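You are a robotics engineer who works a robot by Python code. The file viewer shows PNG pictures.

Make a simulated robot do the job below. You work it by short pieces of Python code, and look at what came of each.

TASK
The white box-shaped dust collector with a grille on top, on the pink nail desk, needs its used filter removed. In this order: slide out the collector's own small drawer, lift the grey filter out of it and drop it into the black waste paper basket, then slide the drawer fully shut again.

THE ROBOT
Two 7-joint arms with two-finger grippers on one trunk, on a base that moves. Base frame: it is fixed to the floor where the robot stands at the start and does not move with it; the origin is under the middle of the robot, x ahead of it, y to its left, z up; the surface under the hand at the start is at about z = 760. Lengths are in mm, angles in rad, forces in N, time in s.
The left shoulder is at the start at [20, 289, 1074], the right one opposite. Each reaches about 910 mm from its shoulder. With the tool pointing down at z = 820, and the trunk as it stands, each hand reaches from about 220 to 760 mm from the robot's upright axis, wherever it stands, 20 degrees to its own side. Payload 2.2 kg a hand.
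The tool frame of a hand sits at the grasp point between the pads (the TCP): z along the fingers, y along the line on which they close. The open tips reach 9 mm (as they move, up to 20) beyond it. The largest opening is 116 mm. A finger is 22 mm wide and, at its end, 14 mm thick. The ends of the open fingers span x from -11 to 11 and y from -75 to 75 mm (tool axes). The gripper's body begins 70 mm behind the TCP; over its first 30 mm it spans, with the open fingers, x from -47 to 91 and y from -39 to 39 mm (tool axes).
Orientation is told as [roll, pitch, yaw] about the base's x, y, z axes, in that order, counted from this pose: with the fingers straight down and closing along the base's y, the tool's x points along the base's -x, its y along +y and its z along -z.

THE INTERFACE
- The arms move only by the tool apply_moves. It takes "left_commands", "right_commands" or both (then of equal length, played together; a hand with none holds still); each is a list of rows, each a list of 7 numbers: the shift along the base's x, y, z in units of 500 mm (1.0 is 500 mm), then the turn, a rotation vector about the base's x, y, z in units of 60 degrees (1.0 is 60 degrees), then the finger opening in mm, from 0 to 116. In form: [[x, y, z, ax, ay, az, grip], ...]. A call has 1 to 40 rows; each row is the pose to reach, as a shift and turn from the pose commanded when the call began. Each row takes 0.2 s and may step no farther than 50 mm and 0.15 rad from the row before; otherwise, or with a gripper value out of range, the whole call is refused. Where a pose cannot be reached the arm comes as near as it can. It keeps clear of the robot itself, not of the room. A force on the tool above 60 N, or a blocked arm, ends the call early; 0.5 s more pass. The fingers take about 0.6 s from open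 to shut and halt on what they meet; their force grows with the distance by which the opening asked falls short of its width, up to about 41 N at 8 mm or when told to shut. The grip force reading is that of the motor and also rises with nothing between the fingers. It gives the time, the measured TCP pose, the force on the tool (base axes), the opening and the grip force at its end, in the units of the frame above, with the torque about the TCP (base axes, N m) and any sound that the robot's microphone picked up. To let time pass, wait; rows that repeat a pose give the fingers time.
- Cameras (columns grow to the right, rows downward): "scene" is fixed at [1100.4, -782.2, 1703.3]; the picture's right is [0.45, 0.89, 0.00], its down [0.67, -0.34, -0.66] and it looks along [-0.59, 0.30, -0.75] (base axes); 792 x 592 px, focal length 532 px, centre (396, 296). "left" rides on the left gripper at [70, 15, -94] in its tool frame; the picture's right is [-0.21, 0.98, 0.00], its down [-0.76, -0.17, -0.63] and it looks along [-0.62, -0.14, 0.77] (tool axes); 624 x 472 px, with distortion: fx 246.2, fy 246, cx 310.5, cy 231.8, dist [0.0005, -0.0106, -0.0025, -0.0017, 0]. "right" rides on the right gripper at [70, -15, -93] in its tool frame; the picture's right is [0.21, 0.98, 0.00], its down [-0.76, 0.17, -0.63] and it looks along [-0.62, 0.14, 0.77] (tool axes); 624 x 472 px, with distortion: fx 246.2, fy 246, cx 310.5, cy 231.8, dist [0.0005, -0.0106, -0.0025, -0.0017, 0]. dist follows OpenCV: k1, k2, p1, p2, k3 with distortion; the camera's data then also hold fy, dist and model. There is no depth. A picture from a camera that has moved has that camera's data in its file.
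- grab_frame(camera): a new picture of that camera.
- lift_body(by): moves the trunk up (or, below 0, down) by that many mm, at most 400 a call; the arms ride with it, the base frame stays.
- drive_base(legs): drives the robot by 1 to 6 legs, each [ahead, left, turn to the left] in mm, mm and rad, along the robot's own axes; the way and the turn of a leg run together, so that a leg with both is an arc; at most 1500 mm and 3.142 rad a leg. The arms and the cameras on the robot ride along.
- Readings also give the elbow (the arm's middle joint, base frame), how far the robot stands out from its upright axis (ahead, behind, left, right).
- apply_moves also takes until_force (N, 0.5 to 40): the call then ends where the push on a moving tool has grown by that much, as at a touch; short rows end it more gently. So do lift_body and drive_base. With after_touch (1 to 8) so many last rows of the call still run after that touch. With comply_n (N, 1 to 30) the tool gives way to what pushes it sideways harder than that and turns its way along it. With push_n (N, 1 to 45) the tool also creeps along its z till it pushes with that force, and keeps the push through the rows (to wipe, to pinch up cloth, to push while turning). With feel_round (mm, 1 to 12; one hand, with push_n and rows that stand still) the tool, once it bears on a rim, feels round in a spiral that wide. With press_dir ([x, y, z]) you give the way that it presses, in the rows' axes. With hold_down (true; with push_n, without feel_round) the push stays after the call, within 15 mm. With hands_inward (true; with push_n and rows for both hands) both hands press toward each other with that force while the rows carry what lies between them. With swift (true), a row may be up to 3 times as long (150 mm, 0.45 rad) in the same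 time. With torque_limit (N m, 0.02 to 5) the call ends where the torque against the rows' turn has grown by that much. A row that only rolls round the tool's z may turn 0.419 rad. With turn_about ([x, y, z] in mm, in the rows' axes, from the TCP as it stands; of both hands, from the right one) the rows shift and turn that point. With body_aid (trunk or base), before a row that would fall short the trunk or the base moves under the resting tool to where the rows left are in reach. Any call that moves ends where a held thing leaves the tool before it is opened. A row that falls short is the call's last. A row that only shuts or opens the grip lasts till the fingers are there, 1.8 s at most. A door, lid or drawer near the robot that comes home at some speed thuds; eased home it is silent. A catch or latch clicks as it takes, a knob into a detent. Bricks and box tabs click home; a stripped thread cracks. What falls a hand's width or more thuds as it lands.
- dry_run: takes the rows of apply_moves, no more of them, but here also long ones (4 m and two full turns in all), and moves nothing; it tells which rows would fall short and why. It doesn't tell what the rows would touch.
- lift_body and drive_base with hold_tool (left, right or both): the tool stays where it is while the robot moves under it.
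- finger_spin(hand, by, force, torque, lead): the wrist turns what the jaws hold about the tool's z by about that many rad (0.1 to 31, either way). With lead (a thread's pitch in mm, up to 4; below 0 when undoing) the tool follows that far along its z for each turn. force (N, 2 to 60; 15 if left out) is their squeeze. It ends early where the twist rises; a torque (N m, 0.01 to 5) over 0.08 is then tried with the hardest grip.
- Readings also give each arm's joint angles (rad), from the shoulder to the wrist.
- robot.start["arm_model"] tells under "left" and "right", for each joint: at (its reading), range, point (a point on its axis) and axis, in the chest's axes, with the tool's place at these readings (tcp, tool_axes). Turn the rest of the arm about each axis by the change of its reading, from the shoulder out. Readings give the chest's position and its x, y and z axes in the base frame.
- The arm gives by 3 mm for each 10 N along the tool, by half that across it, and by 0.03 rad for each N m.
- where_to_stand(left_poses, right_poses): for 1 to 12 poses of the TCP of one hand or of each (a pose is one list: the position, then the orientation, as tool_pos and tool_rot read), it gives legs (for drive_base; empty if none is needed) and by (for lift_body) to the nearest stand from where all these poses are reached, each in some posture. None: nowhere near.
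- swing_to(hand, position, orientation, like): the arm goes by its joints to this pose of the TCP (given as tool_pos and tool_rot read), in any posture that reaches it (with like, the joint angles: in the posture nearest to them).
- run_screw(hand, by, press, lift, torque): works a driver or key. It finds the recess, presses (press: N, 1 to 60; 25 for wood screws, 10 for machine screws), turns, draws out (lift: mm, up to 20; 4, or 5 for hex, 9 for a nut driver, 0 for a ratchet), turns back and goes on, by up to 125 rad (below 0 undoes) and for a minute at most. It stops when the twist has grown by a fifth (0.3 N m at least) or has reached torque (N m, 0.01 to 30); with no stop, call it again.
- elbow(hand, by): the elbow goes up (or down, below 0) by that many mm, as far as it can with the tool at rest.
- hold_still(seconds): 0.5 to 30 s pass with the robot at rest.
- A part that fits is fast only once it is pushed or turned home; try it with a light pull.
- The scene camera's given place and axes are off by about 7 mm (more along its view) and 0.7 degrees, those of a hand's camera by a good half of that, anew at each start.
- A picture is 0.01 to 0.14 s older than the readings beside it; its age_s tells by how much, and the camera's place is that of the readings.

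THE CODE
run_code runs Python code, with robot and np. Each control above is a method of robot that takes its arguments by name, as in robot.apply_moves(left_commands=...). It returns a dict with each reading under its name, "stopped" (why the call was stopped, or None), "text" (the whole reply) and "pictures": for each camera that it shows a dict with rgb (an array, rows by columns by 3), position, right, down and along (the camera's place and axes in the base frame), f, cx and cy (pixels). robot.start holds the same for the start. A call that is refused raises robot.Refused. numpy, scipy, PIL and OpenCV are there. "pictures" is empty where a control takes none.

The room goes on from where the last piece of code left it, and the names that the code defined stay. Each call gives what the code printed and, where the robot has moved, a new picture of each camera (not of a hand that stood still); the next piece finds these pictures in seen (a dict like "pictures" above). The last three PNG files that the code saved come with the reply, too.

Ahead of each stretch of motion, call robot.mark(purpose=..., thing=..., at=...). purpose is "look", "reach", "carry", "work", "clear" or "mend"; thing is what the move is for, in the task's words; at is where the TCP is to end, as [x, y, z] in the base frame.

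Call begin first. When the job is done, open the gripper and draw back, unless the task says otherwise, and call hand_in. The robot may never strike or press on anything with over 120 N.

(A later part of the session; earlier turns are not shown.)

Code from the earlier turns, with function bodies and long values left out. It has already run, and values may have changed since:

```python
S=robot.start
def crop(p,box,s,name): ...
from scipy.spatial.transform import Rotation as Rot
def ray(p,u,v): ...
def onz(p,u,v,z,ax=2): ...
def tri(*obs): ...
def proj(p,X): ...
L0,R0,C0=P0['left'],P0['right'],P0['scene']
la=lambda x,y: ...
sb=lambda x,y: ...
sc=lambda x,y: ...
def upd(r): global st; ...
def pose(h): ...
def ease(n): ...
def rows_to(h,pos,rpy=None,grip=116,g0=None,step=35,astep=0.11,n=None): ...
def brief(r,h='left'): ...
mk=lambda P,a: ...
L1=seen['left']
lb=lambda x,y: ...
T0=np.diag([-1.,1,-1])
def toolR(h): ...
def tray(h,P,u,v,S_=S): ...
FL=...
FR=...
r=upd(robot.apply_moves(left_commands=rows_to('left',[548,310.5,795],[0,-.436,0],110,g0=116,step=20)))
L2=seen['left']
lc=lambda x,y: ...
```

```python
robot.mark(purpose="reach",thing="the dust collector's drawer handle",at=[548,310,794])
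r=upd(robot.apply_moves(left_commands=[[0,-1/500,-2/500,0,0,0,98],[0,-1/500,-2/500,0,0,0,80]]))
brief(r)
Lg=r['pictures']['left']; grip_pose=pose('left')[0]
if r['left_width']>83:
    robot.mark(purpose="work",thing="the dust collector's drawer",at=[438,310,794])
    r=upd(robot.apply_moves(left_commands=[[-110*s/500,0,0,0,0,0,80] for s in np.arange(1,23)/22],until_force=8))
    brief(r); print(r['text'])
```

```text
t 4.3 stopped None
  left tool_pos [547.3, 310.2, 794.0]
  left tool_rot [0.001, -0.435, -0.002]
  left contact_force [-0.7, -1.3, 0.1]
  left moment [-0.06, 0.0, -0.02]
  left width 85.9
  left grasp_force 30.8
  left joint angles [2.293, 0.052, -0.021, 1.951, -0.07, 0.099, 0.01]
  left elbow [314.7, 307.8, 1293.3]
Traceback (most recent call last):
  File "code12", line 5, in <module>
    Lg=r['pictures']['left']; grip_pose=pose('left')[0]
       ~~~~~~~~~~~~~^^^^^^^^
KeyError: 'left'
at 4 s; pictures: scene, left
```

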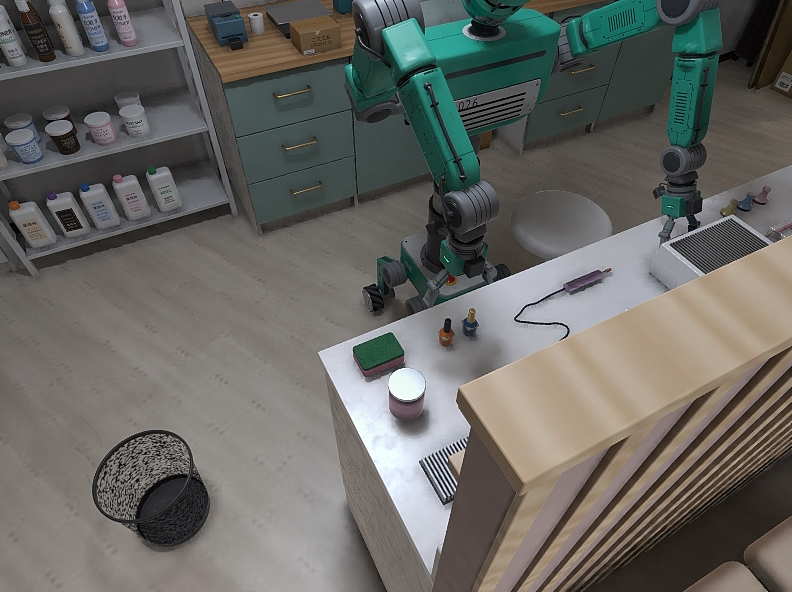

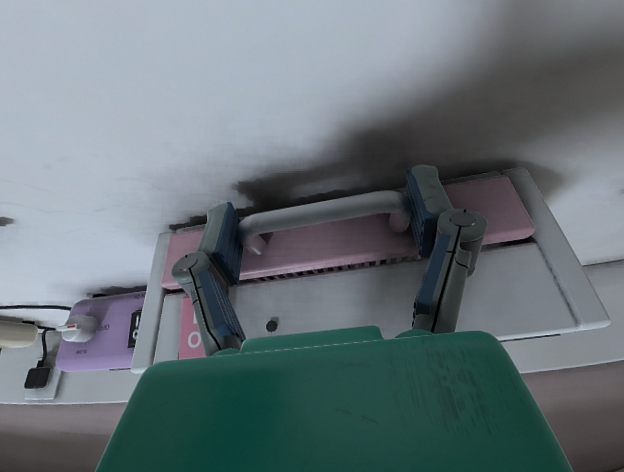

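```python
Lg=seen['left']; grip_pose=pose('left')[0]
robot.mark(purpose="work",thing="the dust collector's drawer",at=[427,310,794])
r=upd(robot.apply_moves(left_commands=[[-120*s/500,0,0,0,0,0,80] for s in np.arange(1,25)/24],until_force=8))
print(r['text'])
```

```text
t: 9.0
left_tool_pos: [453.2, 309.9, 796.4]
left_tool_rot: [-0.001, -0.45, 0.005]
left_contact_force: [0.0, 1.2, 4.5]
left_moment: [-0.76, 0.04, -0.36]
left_width: 85.2
left_grasp_force: 37.1
left_joint angles: [2.381, 0.052, -0.042, 2.274, -0.066, 0.347, 0.003]
left_elbow: [294.5, 309.4, 1318.8]
right_tool_pos: [530.3, -343.1, 917.9]
right_tool_rot: [0.002, 0.0, 0.0]
right_contact_force: [0.6, -0.1, -0.9]
right_moment: [0.0, 0.0, 0.01]
right_width: 114.6
right_grasp_force: 0.0
right_joint angles: [2.485, 0.213, 0.059, 1.686, -0.279, -0.815, 0.11]
right_elbow: [262.9, -364.6, 1336.9]
left joints allow a turn about the tool's z of: [1.745, -4.712]
trunk travel left (down, up): [-217.0, 273.0]
robot x, y, heading: [-2.1, 0.8, 0.001]
stands out: [581.0, 274.0, 369.0, 425.0]
chest position: [4.1, -1.4, 1072.0]
chest axes: [[1.0, 0.0, -0.0037], [0.0, 1.0, 0.001], [0.0037, -0.001, 1.0]]
stopped in row 21 (left hand): the force on the tool changed by as much as was asked; the commanded pose now lies on the row's line, as far along as the tool got
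at 9 s; pictures: scene, left
```

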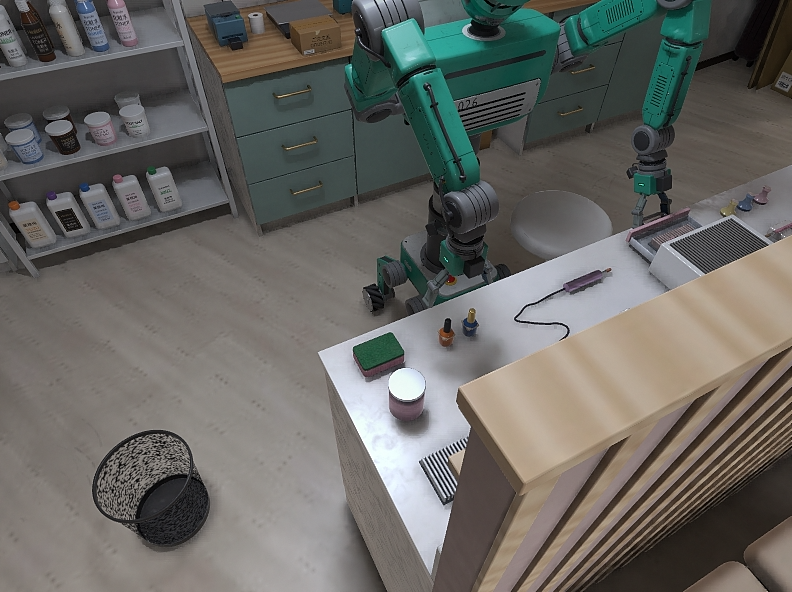

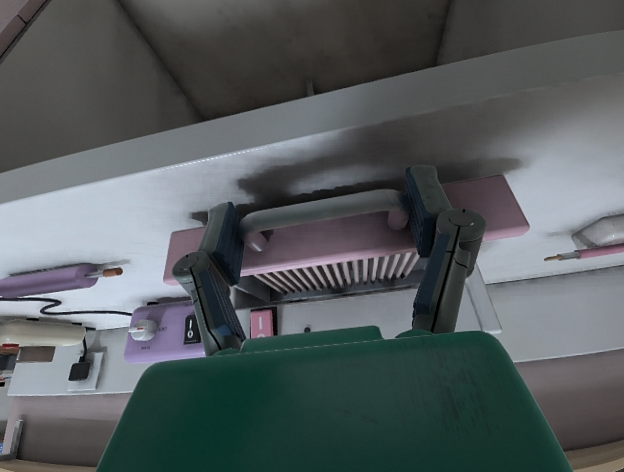

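```python
L3=seen['left'];C3=seen['scene']
crop(L3,(150,160,540,360),4,'a.png')
crop(C3,(610,180,740,290),10,'b.png')
print(proj(L3,[576.8,279.9,833.8]))
```

```text
[[307.4 328.9]]
at 9 s; pictures: a.png, b.png
```

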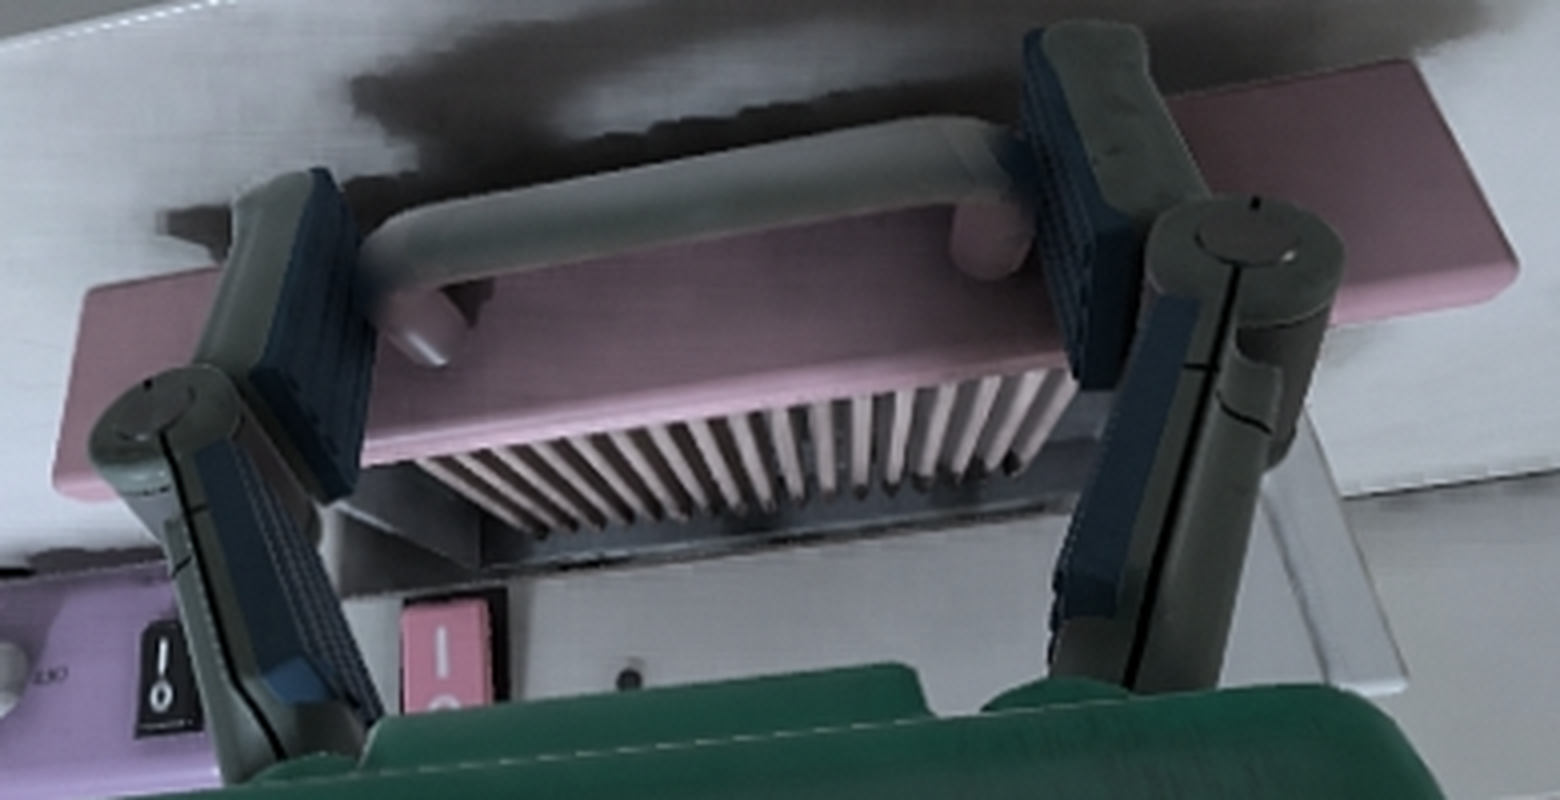

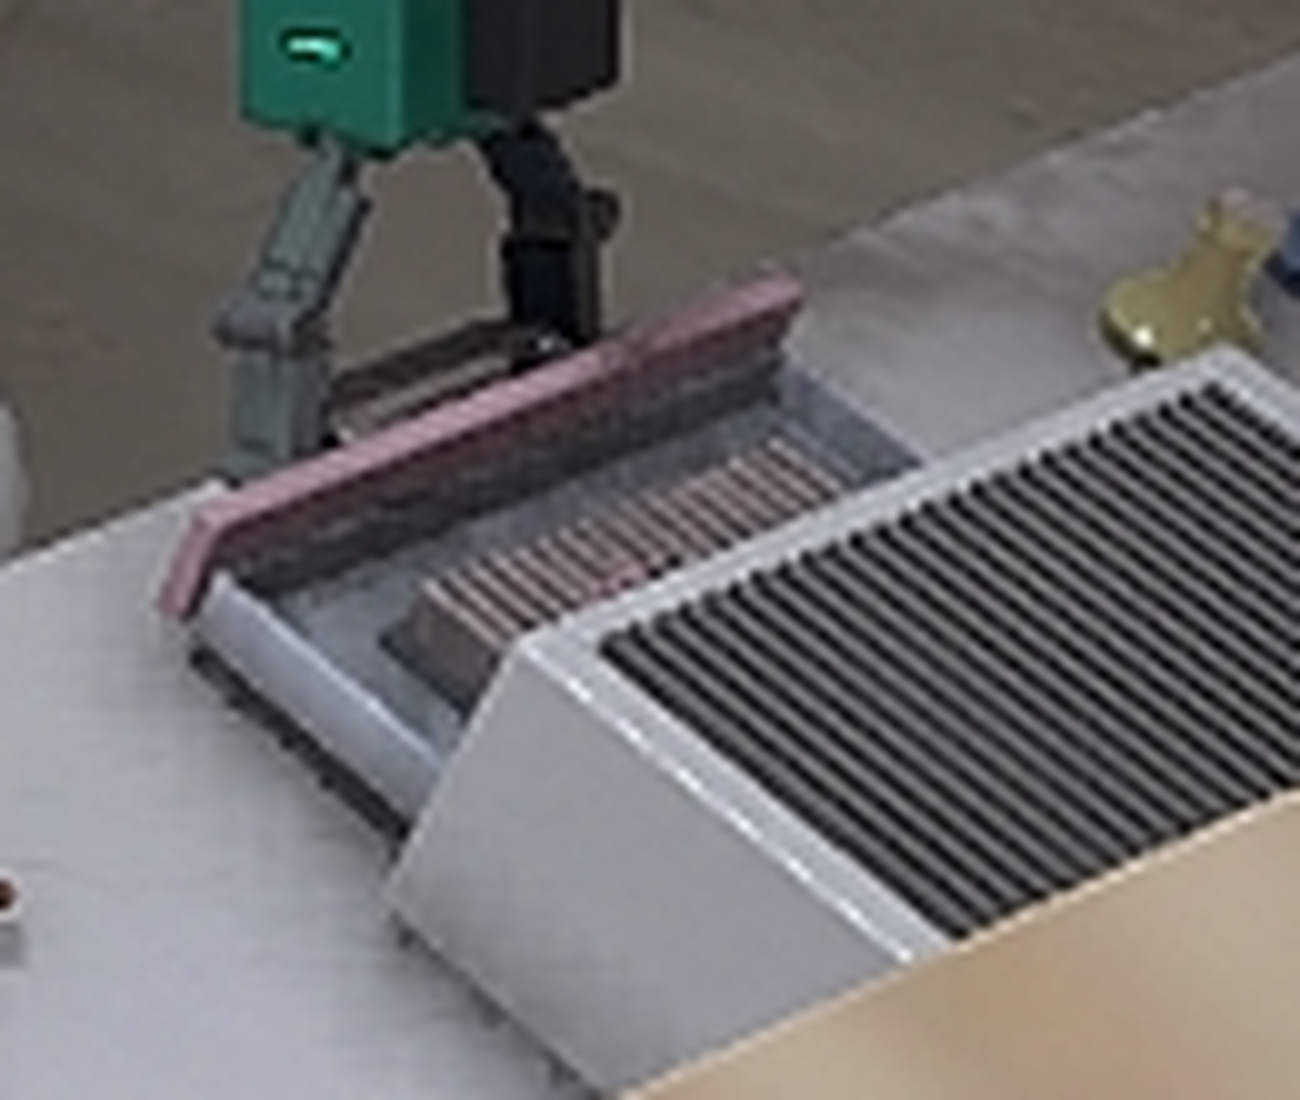

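```python
from scipy.optimize import least_squares
def fixL(P):  # left camera sits 4.7 mm toward -y(tool)
    Q=dict(P); yt=0.9769*np.array(P['right'])-0.1659*np.array(P['down'])-0.1351*np.array(P['along'])
    Q['position']=np.array(P['position'])-4.7*yt; return Q
s3=lambda x,y:(610+x/10-.5,180+y/10-.5)
dy=np.array([0,-4.7,0])
pts=[(np.array([577,195.7,852])+dy,s3(521,640)),(np.array([577.5,430.5,852])+dy,s3(1228,345)),
     (np.array([570-94,213.5,805])+dy,s3(195,515)),(np.array([570-94,416.4,805])+dy,s3(785,277)),
     (np.array([539.5,113.2,767.3])+dy,sb(255,696)[1:])]
def camx(x):
    Q=dict(C0);Rm=Rot.from_rotvec(x[3:]).as_matrix()
    Q['position']=C0['position']+x[:3]
    for k in('right','down','along'):Q[k]=Rm@C0[k]
    return Q
def res(x):
    Q=camx(x); e=[proj(Q,X)[0]-uv for X,uv in pts]
    ex=[]
    for a,b in (((286,154),sc(896,641)[1:]),((360,169),sc(945,621)[1:])):
        o1,d1=ray(R0,*a);o2,d2=ray(Q,*b);n=np.cross(d1,d2);ex.append((o1-o2)@n/np.linalg.norm(n)/3)
    ex.append((onz(Q,*sc(636,706)[1:],760)[0]-438)/3);ex.append((onz(Q,*sc(1100,521)[1:],760)[0]-438)/3)
    return np.r_[np.concatenate(e),ex,x[:3]/5,x[3:]/0.008]
so=least_squares(res,np.zeros(6),x_scale=[5]*3+[.01]*3);print(so.x[:3],so.x[3:]*57.3,so.fun)
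CS=camx(so.x);L3f=fixL(L3)
l3=lambda x,y:(L3f,150+x/4-.5,160+y/4-.5)
for z in (785,790,795,800):
    print(z,'front',onz(CS,*s3(425,585),z),onz(CS,*s3(785,438),z),'rear',onz(*l3(530,532),z),onz(*l3(1015,460),z))
for z in (770,775):print('filter bottom',onz(CS,*s3(408,635),z),'tray rear',onz(*l3(480,520),z))
for z in (785,790,795):print('tray rear top',onz(*l3(480,570),z),'tray front top',onz(CS,*s3(222,577),z),onz(CS,*s3(790,360),z))
```

```text
[ 2.3  3.7 -0.4] [ 0.2 -0.3 -0.5] [-0.4 -0.  -0.6  0.1  0.4 -0.7 -0.3 -0.1  1.2  1.2  0.5 -0.3  0.3  0.1
  0.5  0.7 -0.1  0.4 -0.7 -1.1]
785 front [510.1 261.4 785. ] [510.5 387.4 785. ] rear [640.1 234.8 785. ] [632.5 377.1 785. ]
790 front [513.3 255.8 790. ] [513.7 381.1 790. ] rear [617.6 241.4 790. ] [610.7 372.7 790. ]
795 front [516.6 250.1 795. ] [516.9 374.7 795. ] rear [595.2 248.1 795. ] [588.8 368.4 795. ]
800 front [519.8 244.4 800. ] [520.2 368.4 800. ] rear [572.7 254.7 800. ] [566.9 364.  800. ]
filter bottom [512.5 260.6 770. ] tray rear [678.4 205.6 770. ]
filter bottom [515.6 255.1 775. ] tray rear [657.8 212.8 775. ]
tray rear top [689.4 201.4 785. ] tray front top [484.5 217.3 785. ] [488.4 412.9 785. ]
tray rear top [663.1 210.6 790. ] tray front top [487.9 211.9 790. ] [491.7 406.5 790. ]
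tray rear top [636.9 219.8 795. ] tray front top [491.3 206.5 795. ] [495.1 400.  795. ]
at 9 s; pictures: none, as the robot has not moved
```

```python
robot.mark(purpose="work",thing="the dust collector's drawer",at=[393,310,795])
r=upd(robot.apply_moves(left_commands=[[-60*s/500,0,0,0,0,0,80] for s in np.arange(1,13)/12],until_force=10,comply_n=3))
print(r['text'])
```

```text
t: 11.8
left_tool_pos: [403.8, 309.4, 798.3]
left_tool_rot: [0.002, -0.404, 0.008]
left_contact_force: [-0.7, -1.0, 0.6]
left_moment: [0.77, -0.03, 0.32]
left_width: 85.0
left_grasp_force: 35.7
left_joint angles: [2.419, 0.044, -0.052, 2.409, -0.061, 0.396, 0.002]
left_elbow: [280.6, 305.4, 1325.6]
right_tool_pos: [530.2, -342.7, 918.2]
right_tool_rot: [0.002, 0.0, 0.0]
right_contact_force: [0.3, -0.4, 0.1]
right_moment: [0.0, 0.01, 0.01]
right_width: 114.6
right_grasp_force: 0.0
right_joint angles: [2.487, 0.213, 0.059, 1.688, -0.281, -0.815, 0.112]
right_elbow: [262.5, -362.4, 1335.9]
left joints allow a turn about the tool's z of: [1.396, -4.712]
trunk travel left (down, up): [-217.0, 273.0]
robot x, y, heading: [-2.2, 0.8, 0.001]
stands out: [581.0, 274.0, 369.0, 424.0]
chest position: [4.4, -1.1, 1072.0]
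chest axes: [[1.0, 0.0002, -0.0041], [-0.0002, 1.0, 0.0006], [0.0041, -0.0006, 1.0]]
stopped in row 12 (left hand): the force on the tool changed by as much as was asked; the commanded pose now lies on the row's line, as far along as the tool got
at 12 s; pictures: scene, left
```

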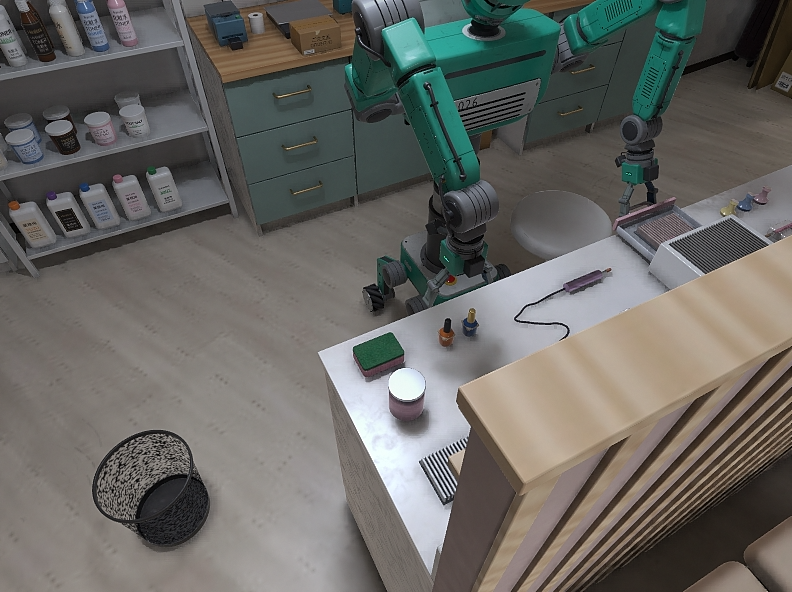

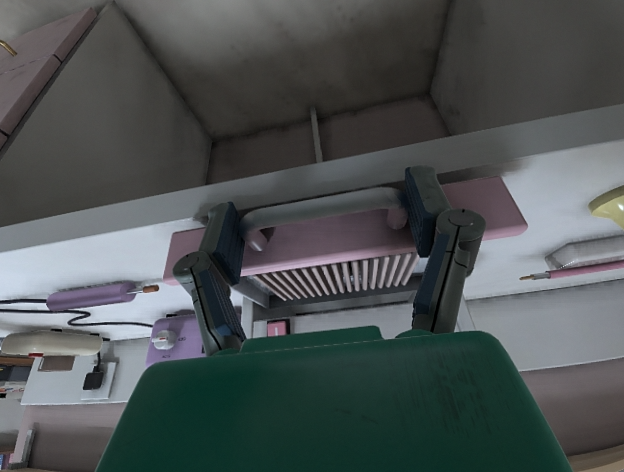

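```python
L4=fixL(seen['left']);C4=seen['scene']
crop(L4,(150,160,540,360),4,'a.png')
crop(C4,(600,180,730,290),10,'b.png')
print(proj(L4,np.array([[576.8,279.9,833.8],[569,240.2,838.2]])+dy))
```

```text
[[315.7 338.9]
 [276.9 347.2]]
at 12 s; pictures: a.png, b.png
```

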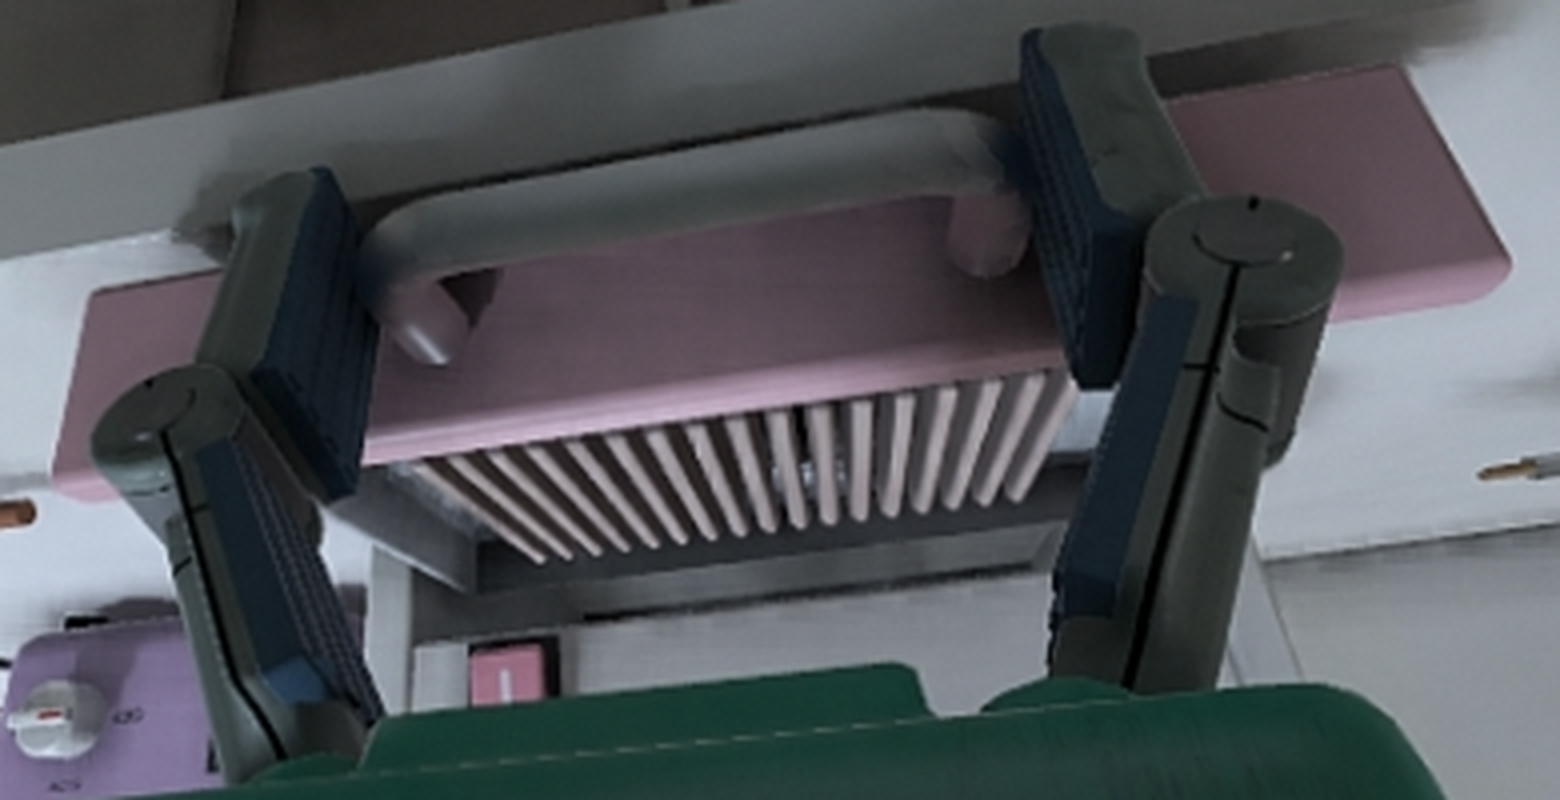

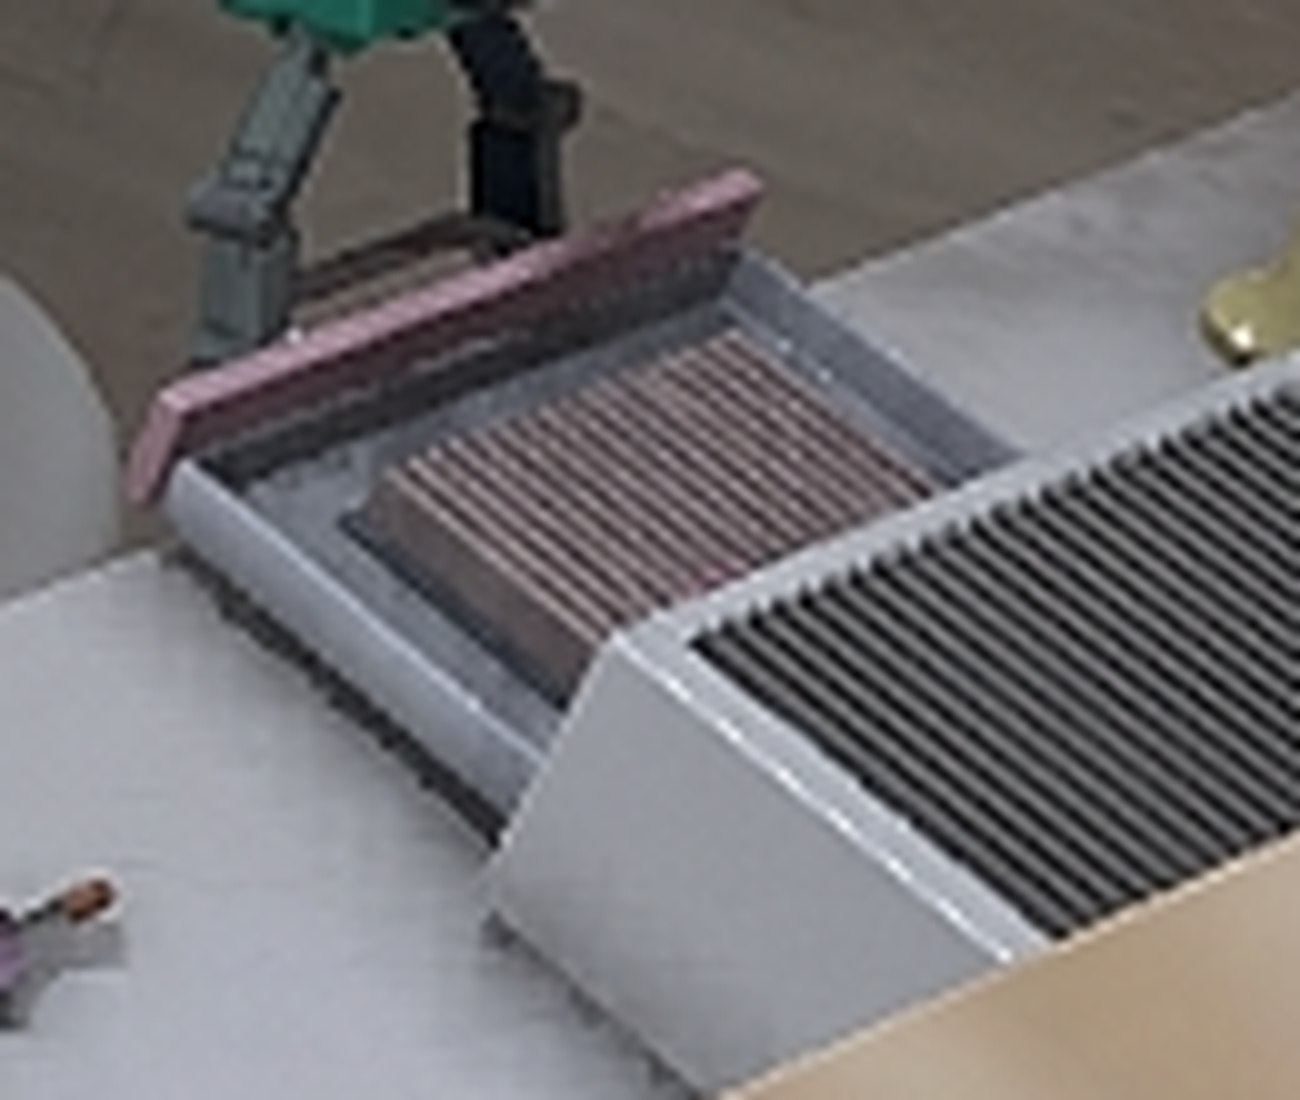

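```python
s4=lambda x,y:(CS,600+x/10-.5,180+y/10-.5)
l4=lambda x,y:(L4,150+x/4-.5,160+y/4-.5)
for z in (790,793,796,800):
    print(z,'front',onz(*s4(385,470),z),onz(*s4(738,328),z),'side',onz(*s4(600,645),z),onz(*s4(938,490),z),'rear',onz(*l4(541,562),z),onz(*l4(1018,500),z), 'vis front',onz(*l4(412,466),z),onz(*l4(1075,385),z))
for z in (772,776):print('filter bottom',onz(*s4(362,512),z),'tray rear',onz(*l4(478,543),z))
for z in (785,790,795):print('tray rear top',onz(*l4(475,595),z),'tray front top',onz(*s4(185,462),z),onz(*s4(750,250),z))
print('pink top',onz(*s4(160,400),805),onz(*s4(745,168),805),onz(*s4(765,185),805))
print('housing corner',onz(*l4(413,645),577,0),onz(*l4(470,648),569,0))
```

```text
790 front [464.4 255.6 790. ] [464.1 380.4 790. ] side [538.3 256.3 790. ] [534.5 377.6 790. ] rear [574.3 244.2 790. ] [577.1 376.2 790. ] vis front [481.6 244.3 790. ] [491.8 374.9 790. ]
793 front [466.5 252.2 793. ] [466.2 376.6 793. ] side [540.1 252.9 793. ] [536.4 373.8 793. ] rear [561.9 247.6 793. ] [564.6 373.6 793. ] vis front [473.5 247.7 793. ] [483.2 372.5 793. ]
796 front [468.6 248.8 796. ] [468.3 372.8 796. ] side [542.  249.5 796. ] [538.3 370.  796. ] rear [549.5 251.1 796. ] [552.1 371.1 796. ] vis front [465.3 251.2 796. ] [474.6 370.  796. ]
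800 front [471.4 244.3 800. ] [471.1 367.7 800. ] side [544.4 245.  800. ] [540.8 364.9 800. ] rear [533.  255.7 800. ] [535.4 367.7 800. ] vis front [454.5 255.8 800. ] [463.1 366.7 800. ]
filter bottom [461.6 258.7 772. ] tray rear [611.7 212.6 772. ]
filter bottom [464.3 254.2 776. ] tray rear [596.9 217.7 776. ]
tray rear top [628.3 205.6 785. ] tray front top [435.1 216.9 785. ] [438.2 414.5 785. ]
tray rear top [605.3 213.7 790. ] tray front top [438.8 211.5 790. ] [441.8 408.  790. ]
tray rear top [582.3 221.8 795. ] tray front top [442.4 206.1 795. ] [445.4 401.5 795. ]
pink top [428.4 206.3 805. ] [426.7 413.7 805. ] [434.4 412.9 805. ]
housing corner [577.  205.4 807.7] [569.  225.  811.8]
at 12 s; pictures: none, as the robot has not moved
```

```python
s0=lambda x,y:(CS,x/2-.5,y/2-.5)
print('shelf feet',onz(*s0(72,553),0),onz(*s0(472,433),0),'cabinet',onz(*s0(522,468),0),onz(*s0(1040,308),0))
print('casters',[onz(R0,*q,25) for q in [(490,33),(556,53),(500,2)]])
print('wheels',[onz(*s0(*q),50) for q in [(745,598),(830,612),(1003,545)]])
print('jar top',tri((R0,100,221),s0(813,768)))
print('basket bottom',[onz(*s0(*q),5) for q in [(272,1035),(420,1000),(345,950),(335,1093)]])
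def circ(q):
  A=np.c_[2*q[:,:2],np.ones(len(q))];s=np.linalg.lstsq(A,(q[:,:2]**2).sum(1),rcond=None)[0];return s[:2],round(float(np.sqrt(s[2]+s[0]**2+s[1]**2)),1)
print(circ(np.array([onz(*s0(*q),5) for q in [(272,1035),(420,1000),(345,950),(335,1093)]])))
for z in (260,280,300):print(z,circ(np.array([onz(*s0(*q),z) for q in [(186,985),(386,925),(310,861),(255,1045),(220,900),(350,1005)]])))
for z in (450,500,550):print('stool',z,circ(np.array([onz(*s0(*q),z) for q in [(1022,440),(1225,460),(1110,380),(1050,397),(1190,405)]])))
print('desk corner',onz(*s0(636,706),760),'desk foot',onz(*s0(694,1000),0))
crop(C4,(340,170,630,340),5,'a.png')
def mkrow(h,P,rpy,g):
    p0,r0=pose(h);return [*((np.array(P)-p0)/500),*((Rot.from_euler('xyz',rpy)*r0.inv()).as_rotvec()/(np.pi/3)),g]
for yw in (1,-1):
    print(yw,robot.dry_run(left_commands=[mkrow('left',[400,310,850],[0,-.35,0],108),mkrow('left',[450,310,890],[0,-.15,yw*.8],104),mkrow('left',[508,310,890],[0,0,yw*1.571],100),mkrow('left',[508,310,795],[0,0,yw*1.571],100)])['text'])
```

```text
shelf feet [-1031.9 -1444.7    -0. ] [-1032.5  -554.3    -0. ] cabinet [-855.8 -484.4   -0. ] [-844.7 1000.2    0. ]
casters [array([339.5, 196.3,  25. ]), array([330.5, 448.3,  25. ]), array([266.3, 179.8,  25. ])]
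wheels [array([-211.5, -206.1,   50. ]), array([-99.6, -68.2,  50. ]), array([-97.5, 353.4,  50. ])]
jar top (array([ 632.7, -512.6,  834.1]), [1.3, 1.3])
basket bottom [array([  231.6, -1228.9,     5. ]), array([  281.7, -1011.4,     5. ]), array([  145.3, -1100. ,     5. ]), array([  362. , -1159.4,     5. ])]
(array([  256.3, -1120.1]), 112.2)
260 (array([  248.6, -1122.4]), 133.1)
280 (array([  260.4, -1117.6]), 131.3)
300 (array([  272.3, -1112.8]), 129.4)
stool 450 (array([ 79.9, 417.4]), 177.4)
stool 500 (array([120.7, 369.7]), 170.3)
stool 550 (array([161.5, 322. ]), 163.2)
desk corner [ 439.  -622.4  760. ] desk foot [ 476.7 -624.3    0. ]
1 every row is in reach
-1 every row is in reach
at 12 s; pictures: scene, a.png
```

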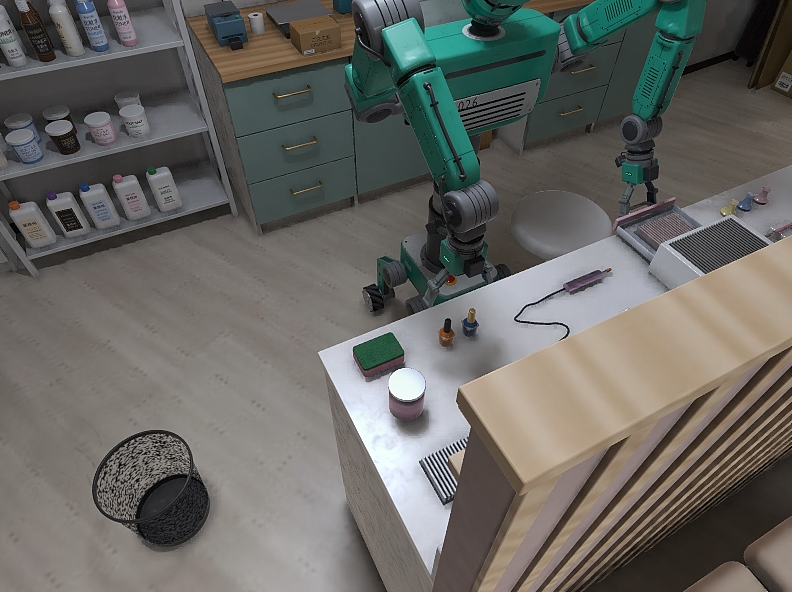

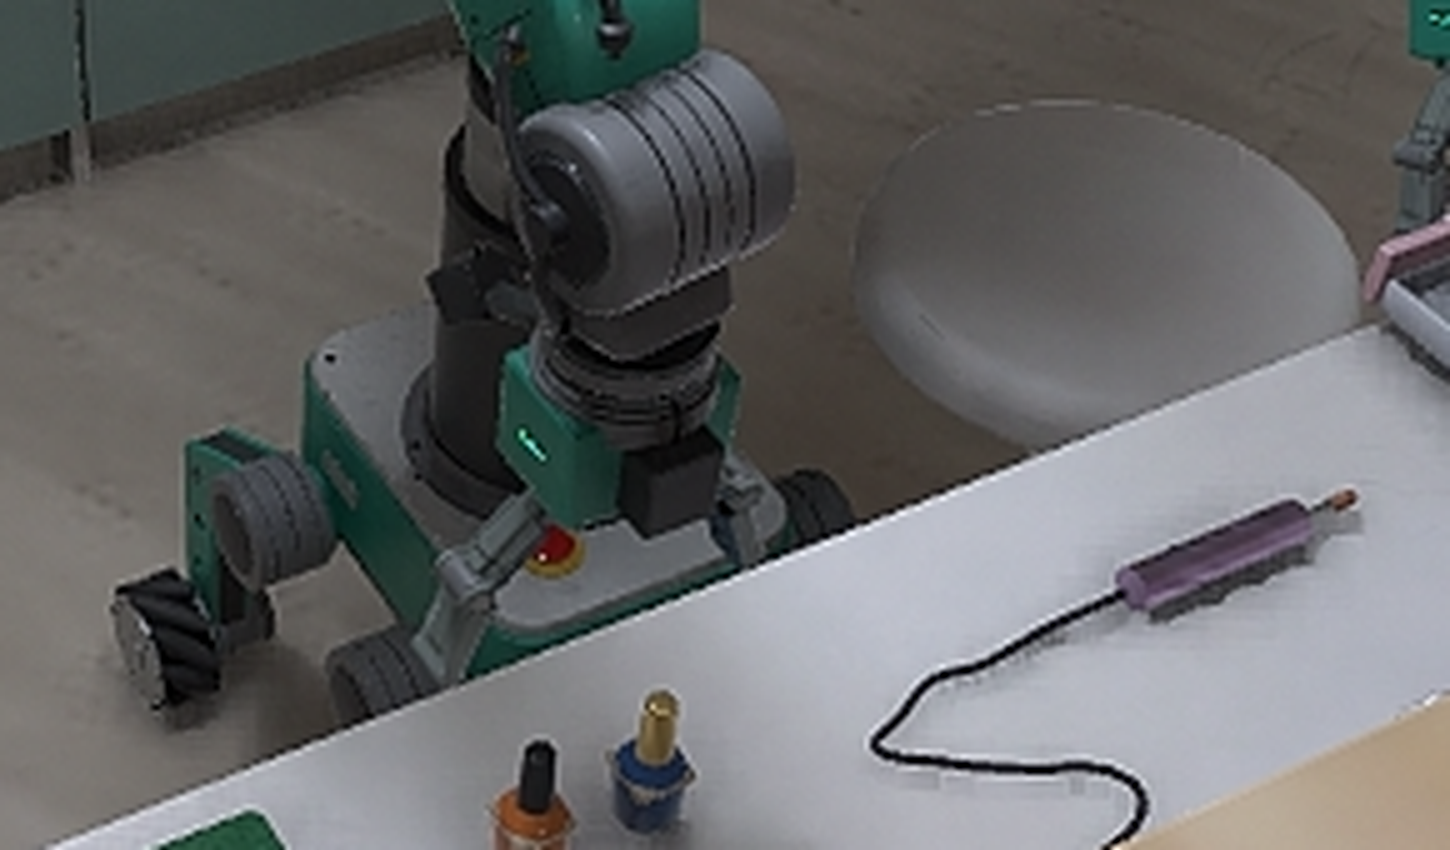

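```python
from scipy.interpolate import PchipInterpolator
def path(h,wps,g0,step=32,astep=0.11):
    p0,r0=pose(h)
    K=[np.r_[np.zeros(6),g0]]+[np.r_[np.array(P)-p0,(Rot.from_euler('xyz',a)*r0.inv()).as_rotvec(),g] for P,a,g in wps]
    K=np.array(K);d=np.diff(K,axis=0)
    s=np.r_[0,np.cumsum(np.maximum(np.linalg.norm(d[:,:3],axis=1)/step,np.linalg.norm(d[:,3:6],axis=1)/astep))]
    f=PchipInterpolator(s,K);n=max(2,int(np.ceil(s[-1])))
    while True:
        Q=f(ease(n)*s[-1]);D=np.diff(np.vstack([K[0],Q]),axis=0)
        if np.linalg.norm(D[:,:3],axis=1).max()<48 and np.linalg.norm(D[:,3:6],axis=1).max()<.145:break
        n+=1
    return [[*(q[:3]/500),*(q[3:6]/(np.pi/3)),float(np.clip(q[6],0,116))] for q in Q]
open_pose=pose('left')[0]
robot.mark(purpose="clear",thing="the dust collector's drawer handle",at=[404,310,798])
r=upd(robot.apply_moves(left_commands=[[0,0,0,0,0,0,102]]))
print(r['left_width'],r['left_tool_pos'],r['left_tool_rot'])
robot.mark(purpose="reach",thing="the grey filter",at=[508,310,880])
r=upd(robot.apply_moves(left_commands=path('left',[([400,310,845],[0,-.35,0.05],102),([450,310,885],[0,-.17,.8],102),([508,310,880],[0,0,1.571],102)],102)))
brief(r)
```

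```text
100.8 [405.4, 308.7, 797.4] [0.002, -0.404, 0.008]
t 16.7 stopped None
  left tool_pos [508.6, 309.2, 880.7]
  left tool_rot [0.002, -0.003, 1.567]
  left contact_force [0.0, -0.8, -0.8]
  left moment [0.0, 0.0, 0.04]
  left width 100.8
  left grasp_force 0.0
  left joint angles [2.429, -0.211, -0.248, 1.803, 0.492, -0.721, 1.129]
  left elbow [274.5, 221.8, 1325.7]
at 17 s; pictures: scene, left
```

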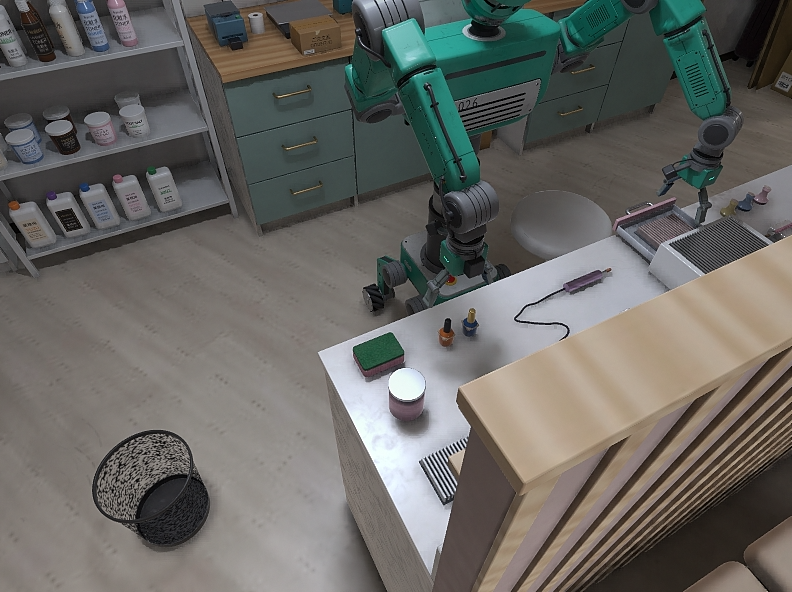

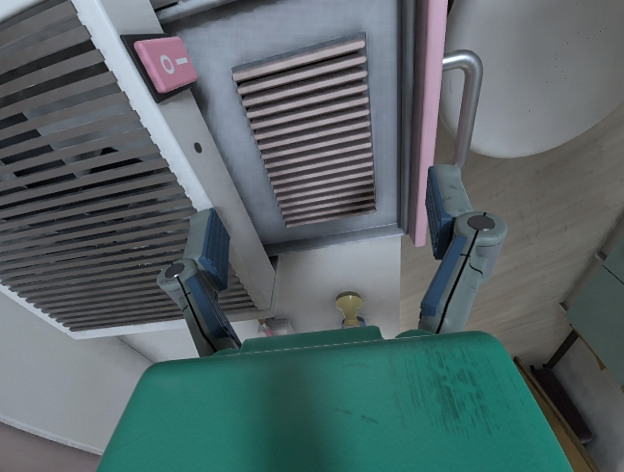

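```python
L5=fixL(seen['left'])
crop(L5,(100,0,500,330),3.5,'a.png')
for z in (790,795):
    print(z,[onz(L5,*q,z) for q in [(234,77),(365,43),(286,225),(375,209)]])
print('led',tri((fixL(L0),*la(423,415)[1:]),(fixL(L1),*lb(400,544)[1:]),(fixL(L2),269.5,323),(L5,198,147.5)),onz(L5,198,147.5,833.8))
print('housing top edge',[onz(L5,*q,852) for q in [(99,0),(205,195),(270,308)]])
print('housing low edge',[onz(L5,*q,808) for q in [(195,100),(274,270)]])
print('pink',[onz(L5,*q,805) for q in [(428,5),(446,5),(415,245),(425,245)]])
print('bar',[onz(L5,*q,790.5) for q in [(472,90),(464,140)]])
```

```text
790 [array([548.8, 252.9, 790. ]), array([465.6, 253.5, 790. ]), array([549.9, 375.1, 790. ]), array([466.4, 375.1, 790. ])]
795 [array([547.4, 252.5, 795. ]), array([466.5, 253.1, 795. ]), array([548.4, 371.5, 795. ]), array([467.2, 371.4, 795. ])]
led (array([574. , 276.3, 834.3]), [2.8, 1.9, 0.8, 3.4]) [570.8 277.8 833.8]
housing top edge [array([569.8, 214.3, 852. ]), array([571. , 298.8, 852. ]), array([570.8, 414.4, 852. ])]
housing low edge [array([571.7, 257.6, 808. ]), array([572.4, 414.4, 808. ])]
pink [array([435.1, 243.4, 805. ]), array([426. , 245.3, 805. ]), array([434.4, 413.4, 805. ]), array([425.2, 415.5, 805. ])]
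bar [array([398.5, 293.3, 790.5]), array([398.3, 326.9, 790.5])]
at 17 s; pictures: a.png
```

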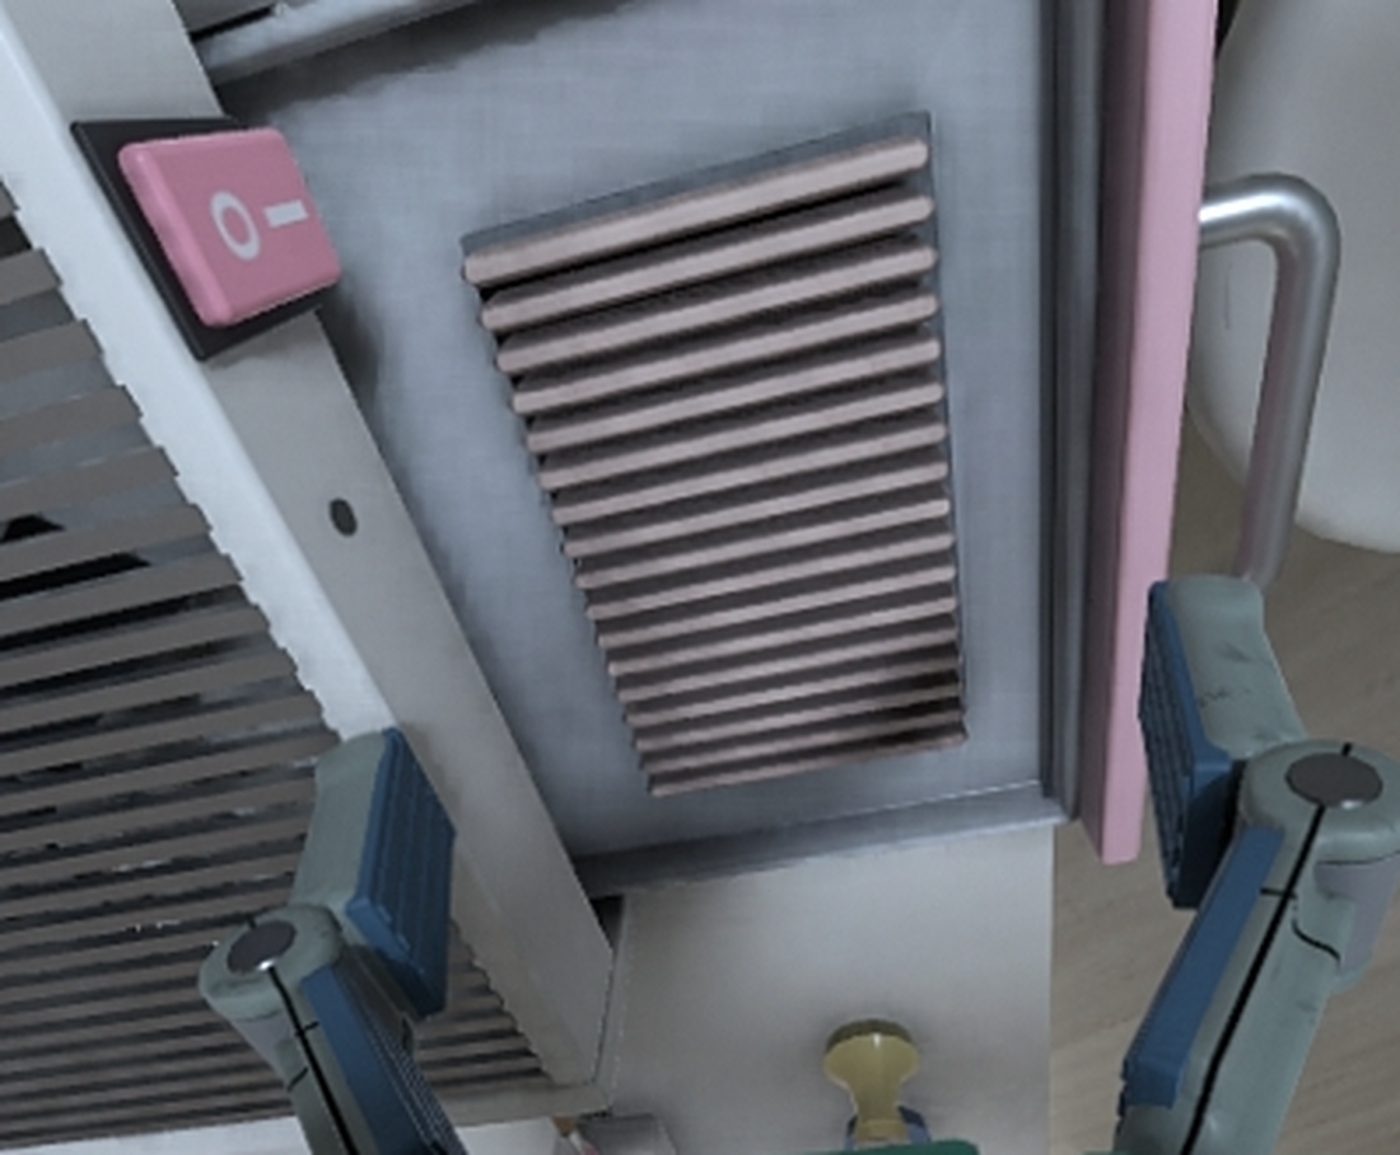

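```python
L5r=seen['left']; L4r=dict(L4); L4r['position']=2*L4['position']-fixL(L4)['position']
def adj(P,x):
    Q=dict(P);B=np.stack([P['right'],P['down'],P['along']],1)
    Q['position']=P['position']+B@x[:3];B2=B@Rot.from_rotvec(x[3:6]).as_matrix()
    Q['right'],Q['down'],Q['along']=B2.T;return Q
l5=lambda x,y:(L5r,100+x/3.5-.5,y/3.5-.5)
l3r=lambda x,y:(L3,150+x/4-.5,160+y/4-.5)
l4r=lambda x,y:(L4r,150+x/4-.5,160+y/4-.5)
l2=lambda x,y:(L2,140+x/3.5-.5,120+y/3.5-.5)
OB={'led':[la(423,415),lb(400,544),l2(453,712),l3r(629,679),l5(343,516)],
 'O':[la(257,423),lb(193,579),l5(236,226)],
 'I':[la(256,405),lb(193,515),l3r(442,651),l5(287,214)],
 'topFL':[la(1140,283),(L2,607.5,321.5),l3r(1410,680),l5(606,1098)],
 'backR':[la(250,1095),lb(375,842)],
 'drill':[(L0,211,89),(L1,80,180),(L3,122.5,271),l4r(36,513)],
 'brush':[(L0,575,103),(L1,545,175),(L3,543,259.5),l4r(1479,477)]}
fing=[(l5(395,730),l5(1152,583)),(l5(455,832),l5(1140,705)),(l5(262,945),l5(1335,780))]
p5=pose('left')[0];M5=toolR('left')
def fmid(x,a,b,xt):
    out=[]
    for P,u,v in (a,b):
        o,d=ray(adj(P,x),u,v);o=M5.T@(o-p5);d=M5.T@d;out.append(o+d*(xt-o[0])/d[0])
    return out
def res2(x):
    e=[]
    for k,ob in OB.items():
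        o2=[(adj(P,x),u,v) for P,u,v in ob];X,_=tri(*o2)
        for P,u,v in o2:e+=list(proj(P,X)[0]-[u,v])
    for (a,b),xt in zip(fing,(10,-10,13)):
        A,B=fmid(x,a,b,xt);e.append((A[1]+B[1])/2/.7)
    return np.r_[e,x[:3]/[3,3,4],x[3:]/.006]
so=least_squares(res2,np.zeros(6),x_scale=[3]*3+[.006]*3,loss='soft_l1');XL=so.x
print(XL[:3],np.round(XL[3:]*57.3,2).tolist(),so.fun)
for k,ob in OB.items():print(k,tri(*[(adj(P,XL),u,v) for P,u,v in ob]))
for (a,b),xt in zip(fing+[(l5(322,757),l5(1258,588)),(l5(200,975),l5(1428,800))],(10,-10,13,11,11)):print(fmid(XL,a,b,xt))
A5=adj(L5r,XL)
print('rear corners',tri((A5,*l5(463,271)[1:]),(adj(L4r,XL),*l4r(541,562)[1:])),tri((A5,*l5(651,790)[1:]),(adj(L4r,XL),*l4r(1018,500)[1:])))
for z in (792,796):print(z,[onz(A5,*l5(*q)[1:],z) for q in [(463,271),(928,150),(651,790),(965,738)]])
print('plate',[onz(A5,*l5(*q)[1:],776) for q in [(459,240),(930,112),(1040,400),(1040,780)]],'wall',onz(A5,*l5(1058,400)[1:],789))
print('housing top edge',[onz(A5,*q,852) for q in [(99,0),(205,195),(270,308)]])
```

```text
[-5.7  1.8 -6. ] [0.06, -0.14, -0.01] [ 0.   0.1 -0.8 -0.4  0.6  1.1  0.6 -0.4 -0.1 -0.4  0.7  0.3 -1.  -0.2
 -0.1  0.1  0.1 -0.  -1.   0.   0.7 -0.2 -0.3 -0.1  0.6 -0.6 -5.7 -1.7
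 -0.9 -0.6  1.   2.   1.2  0.4 -1.2 -0.2  0.9  0.5 -1.3  0.1 -0.1 -0.4
 -0.1  0.2 -0.6  0.3  0.1 -0.1  1.1 -0.4 -0.5  0.5 -0.4  0.6 -0.1 -1.9
  0.6 -1.5  0.2 -0.4 -0. ]
led (array([572.9, 273.9, 837. ]), [0.1, 0.7, 0.7, 0.6, 0.2])
O (array([565.4, 234.1, 840.8]), [0.7, 0.8, 0.1])
I (array([563.7, 234.2, 827.7]), [0.1, 0.8, 0.7, 0.1])
topFL (array([574.5, 428.1, 853.5]), [0.5, 1.9, 0.6, 2.0])
backR (array([792.3, 190. , 854.3]), [1.9, 1.9])
drill (array([535.1, 106. , 769.7]), [1.0, 0.9, 0.4, 0.2])
brush (array([634.7, 523.4, 791.3]), [0.5, 0.2, 1.0, 0.8])
[array([ 10. , -57.5,  13.5]), array([10. , 57. , 13.8])]
[array([-10. , -55.8,  11.3]), array([-10. ,  56.6,  13.3])]
[array([ 13. , -56. , -34.6]), array([ 13. ,  55.9, -35.4])]
[array([ 11. , -67.1,   7.7]), array([11. , 67.2,  5.3])]
[array([ 11. , -64.5, -35.8]), array([ 11. ,  63.1, -38. ])]
rear corners (array([550.2, 248.4, 798.1]), [0.0, 0.0]) (array([550.6, 370.4, 798.1]), [0.7, 0.7])
792 [array([552. , 248.9, 792. ]), array([465.9, 249.6, 792. ]), array([552.3, 374. , 792. ]), array([466.6, 375.4, 792. ])]
796 [array([550.8, 248.6, 796. ]), array([466.5, 249.3, 796. ]), array([551.1, 371.1, 796. ]), array([467.2, 372.5, 796. ])]
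plate [array([555.3, 244.8, 776. ]), array([462.4, 245.1, 776. ]), array([442.9, 300. , 776. ]), array([443. , 407.4, 776. ])] wall [442.7 296.8 789. ]
housing top edge [array([573.9, 209.2, 852. ]), array([575.2, 297.7, 852. ]), array([575. , 418.5, 852. ])]
at 17 s; pictures: none, as the robot has not moved
```

```python
robot.mark(purpose="reach",thing="the grey filter",at=[508.5,309.5,798])
p0,_=pose('left');d=np.array([508.3,309.5,798])-p0
r=upd(robot.apply_moves(left_commands=[[*(d*s/500),0,0,0,92] for s in np.arange(1,18)/17],until_force=6))
brief(r)
```

```text
t 20.6 stopped None
  left tool_pos [506.8, 310.5, 797.9]
  left tool_rot [0.002, -0.005, 1.567]
  left contact_force [0.5, -0.6, -0.7]
  left moment [0.02, 0.01, -0.01]
  left width 90.6
  left grasp_force 0.0
  left joint angles [2.262, -0.169, -0.213, 1.789, 0.525, -0.552, 1.101]
  left elbow [318.1, 233.8, 1280.7]
at 21 s; pictures: scene, left
```

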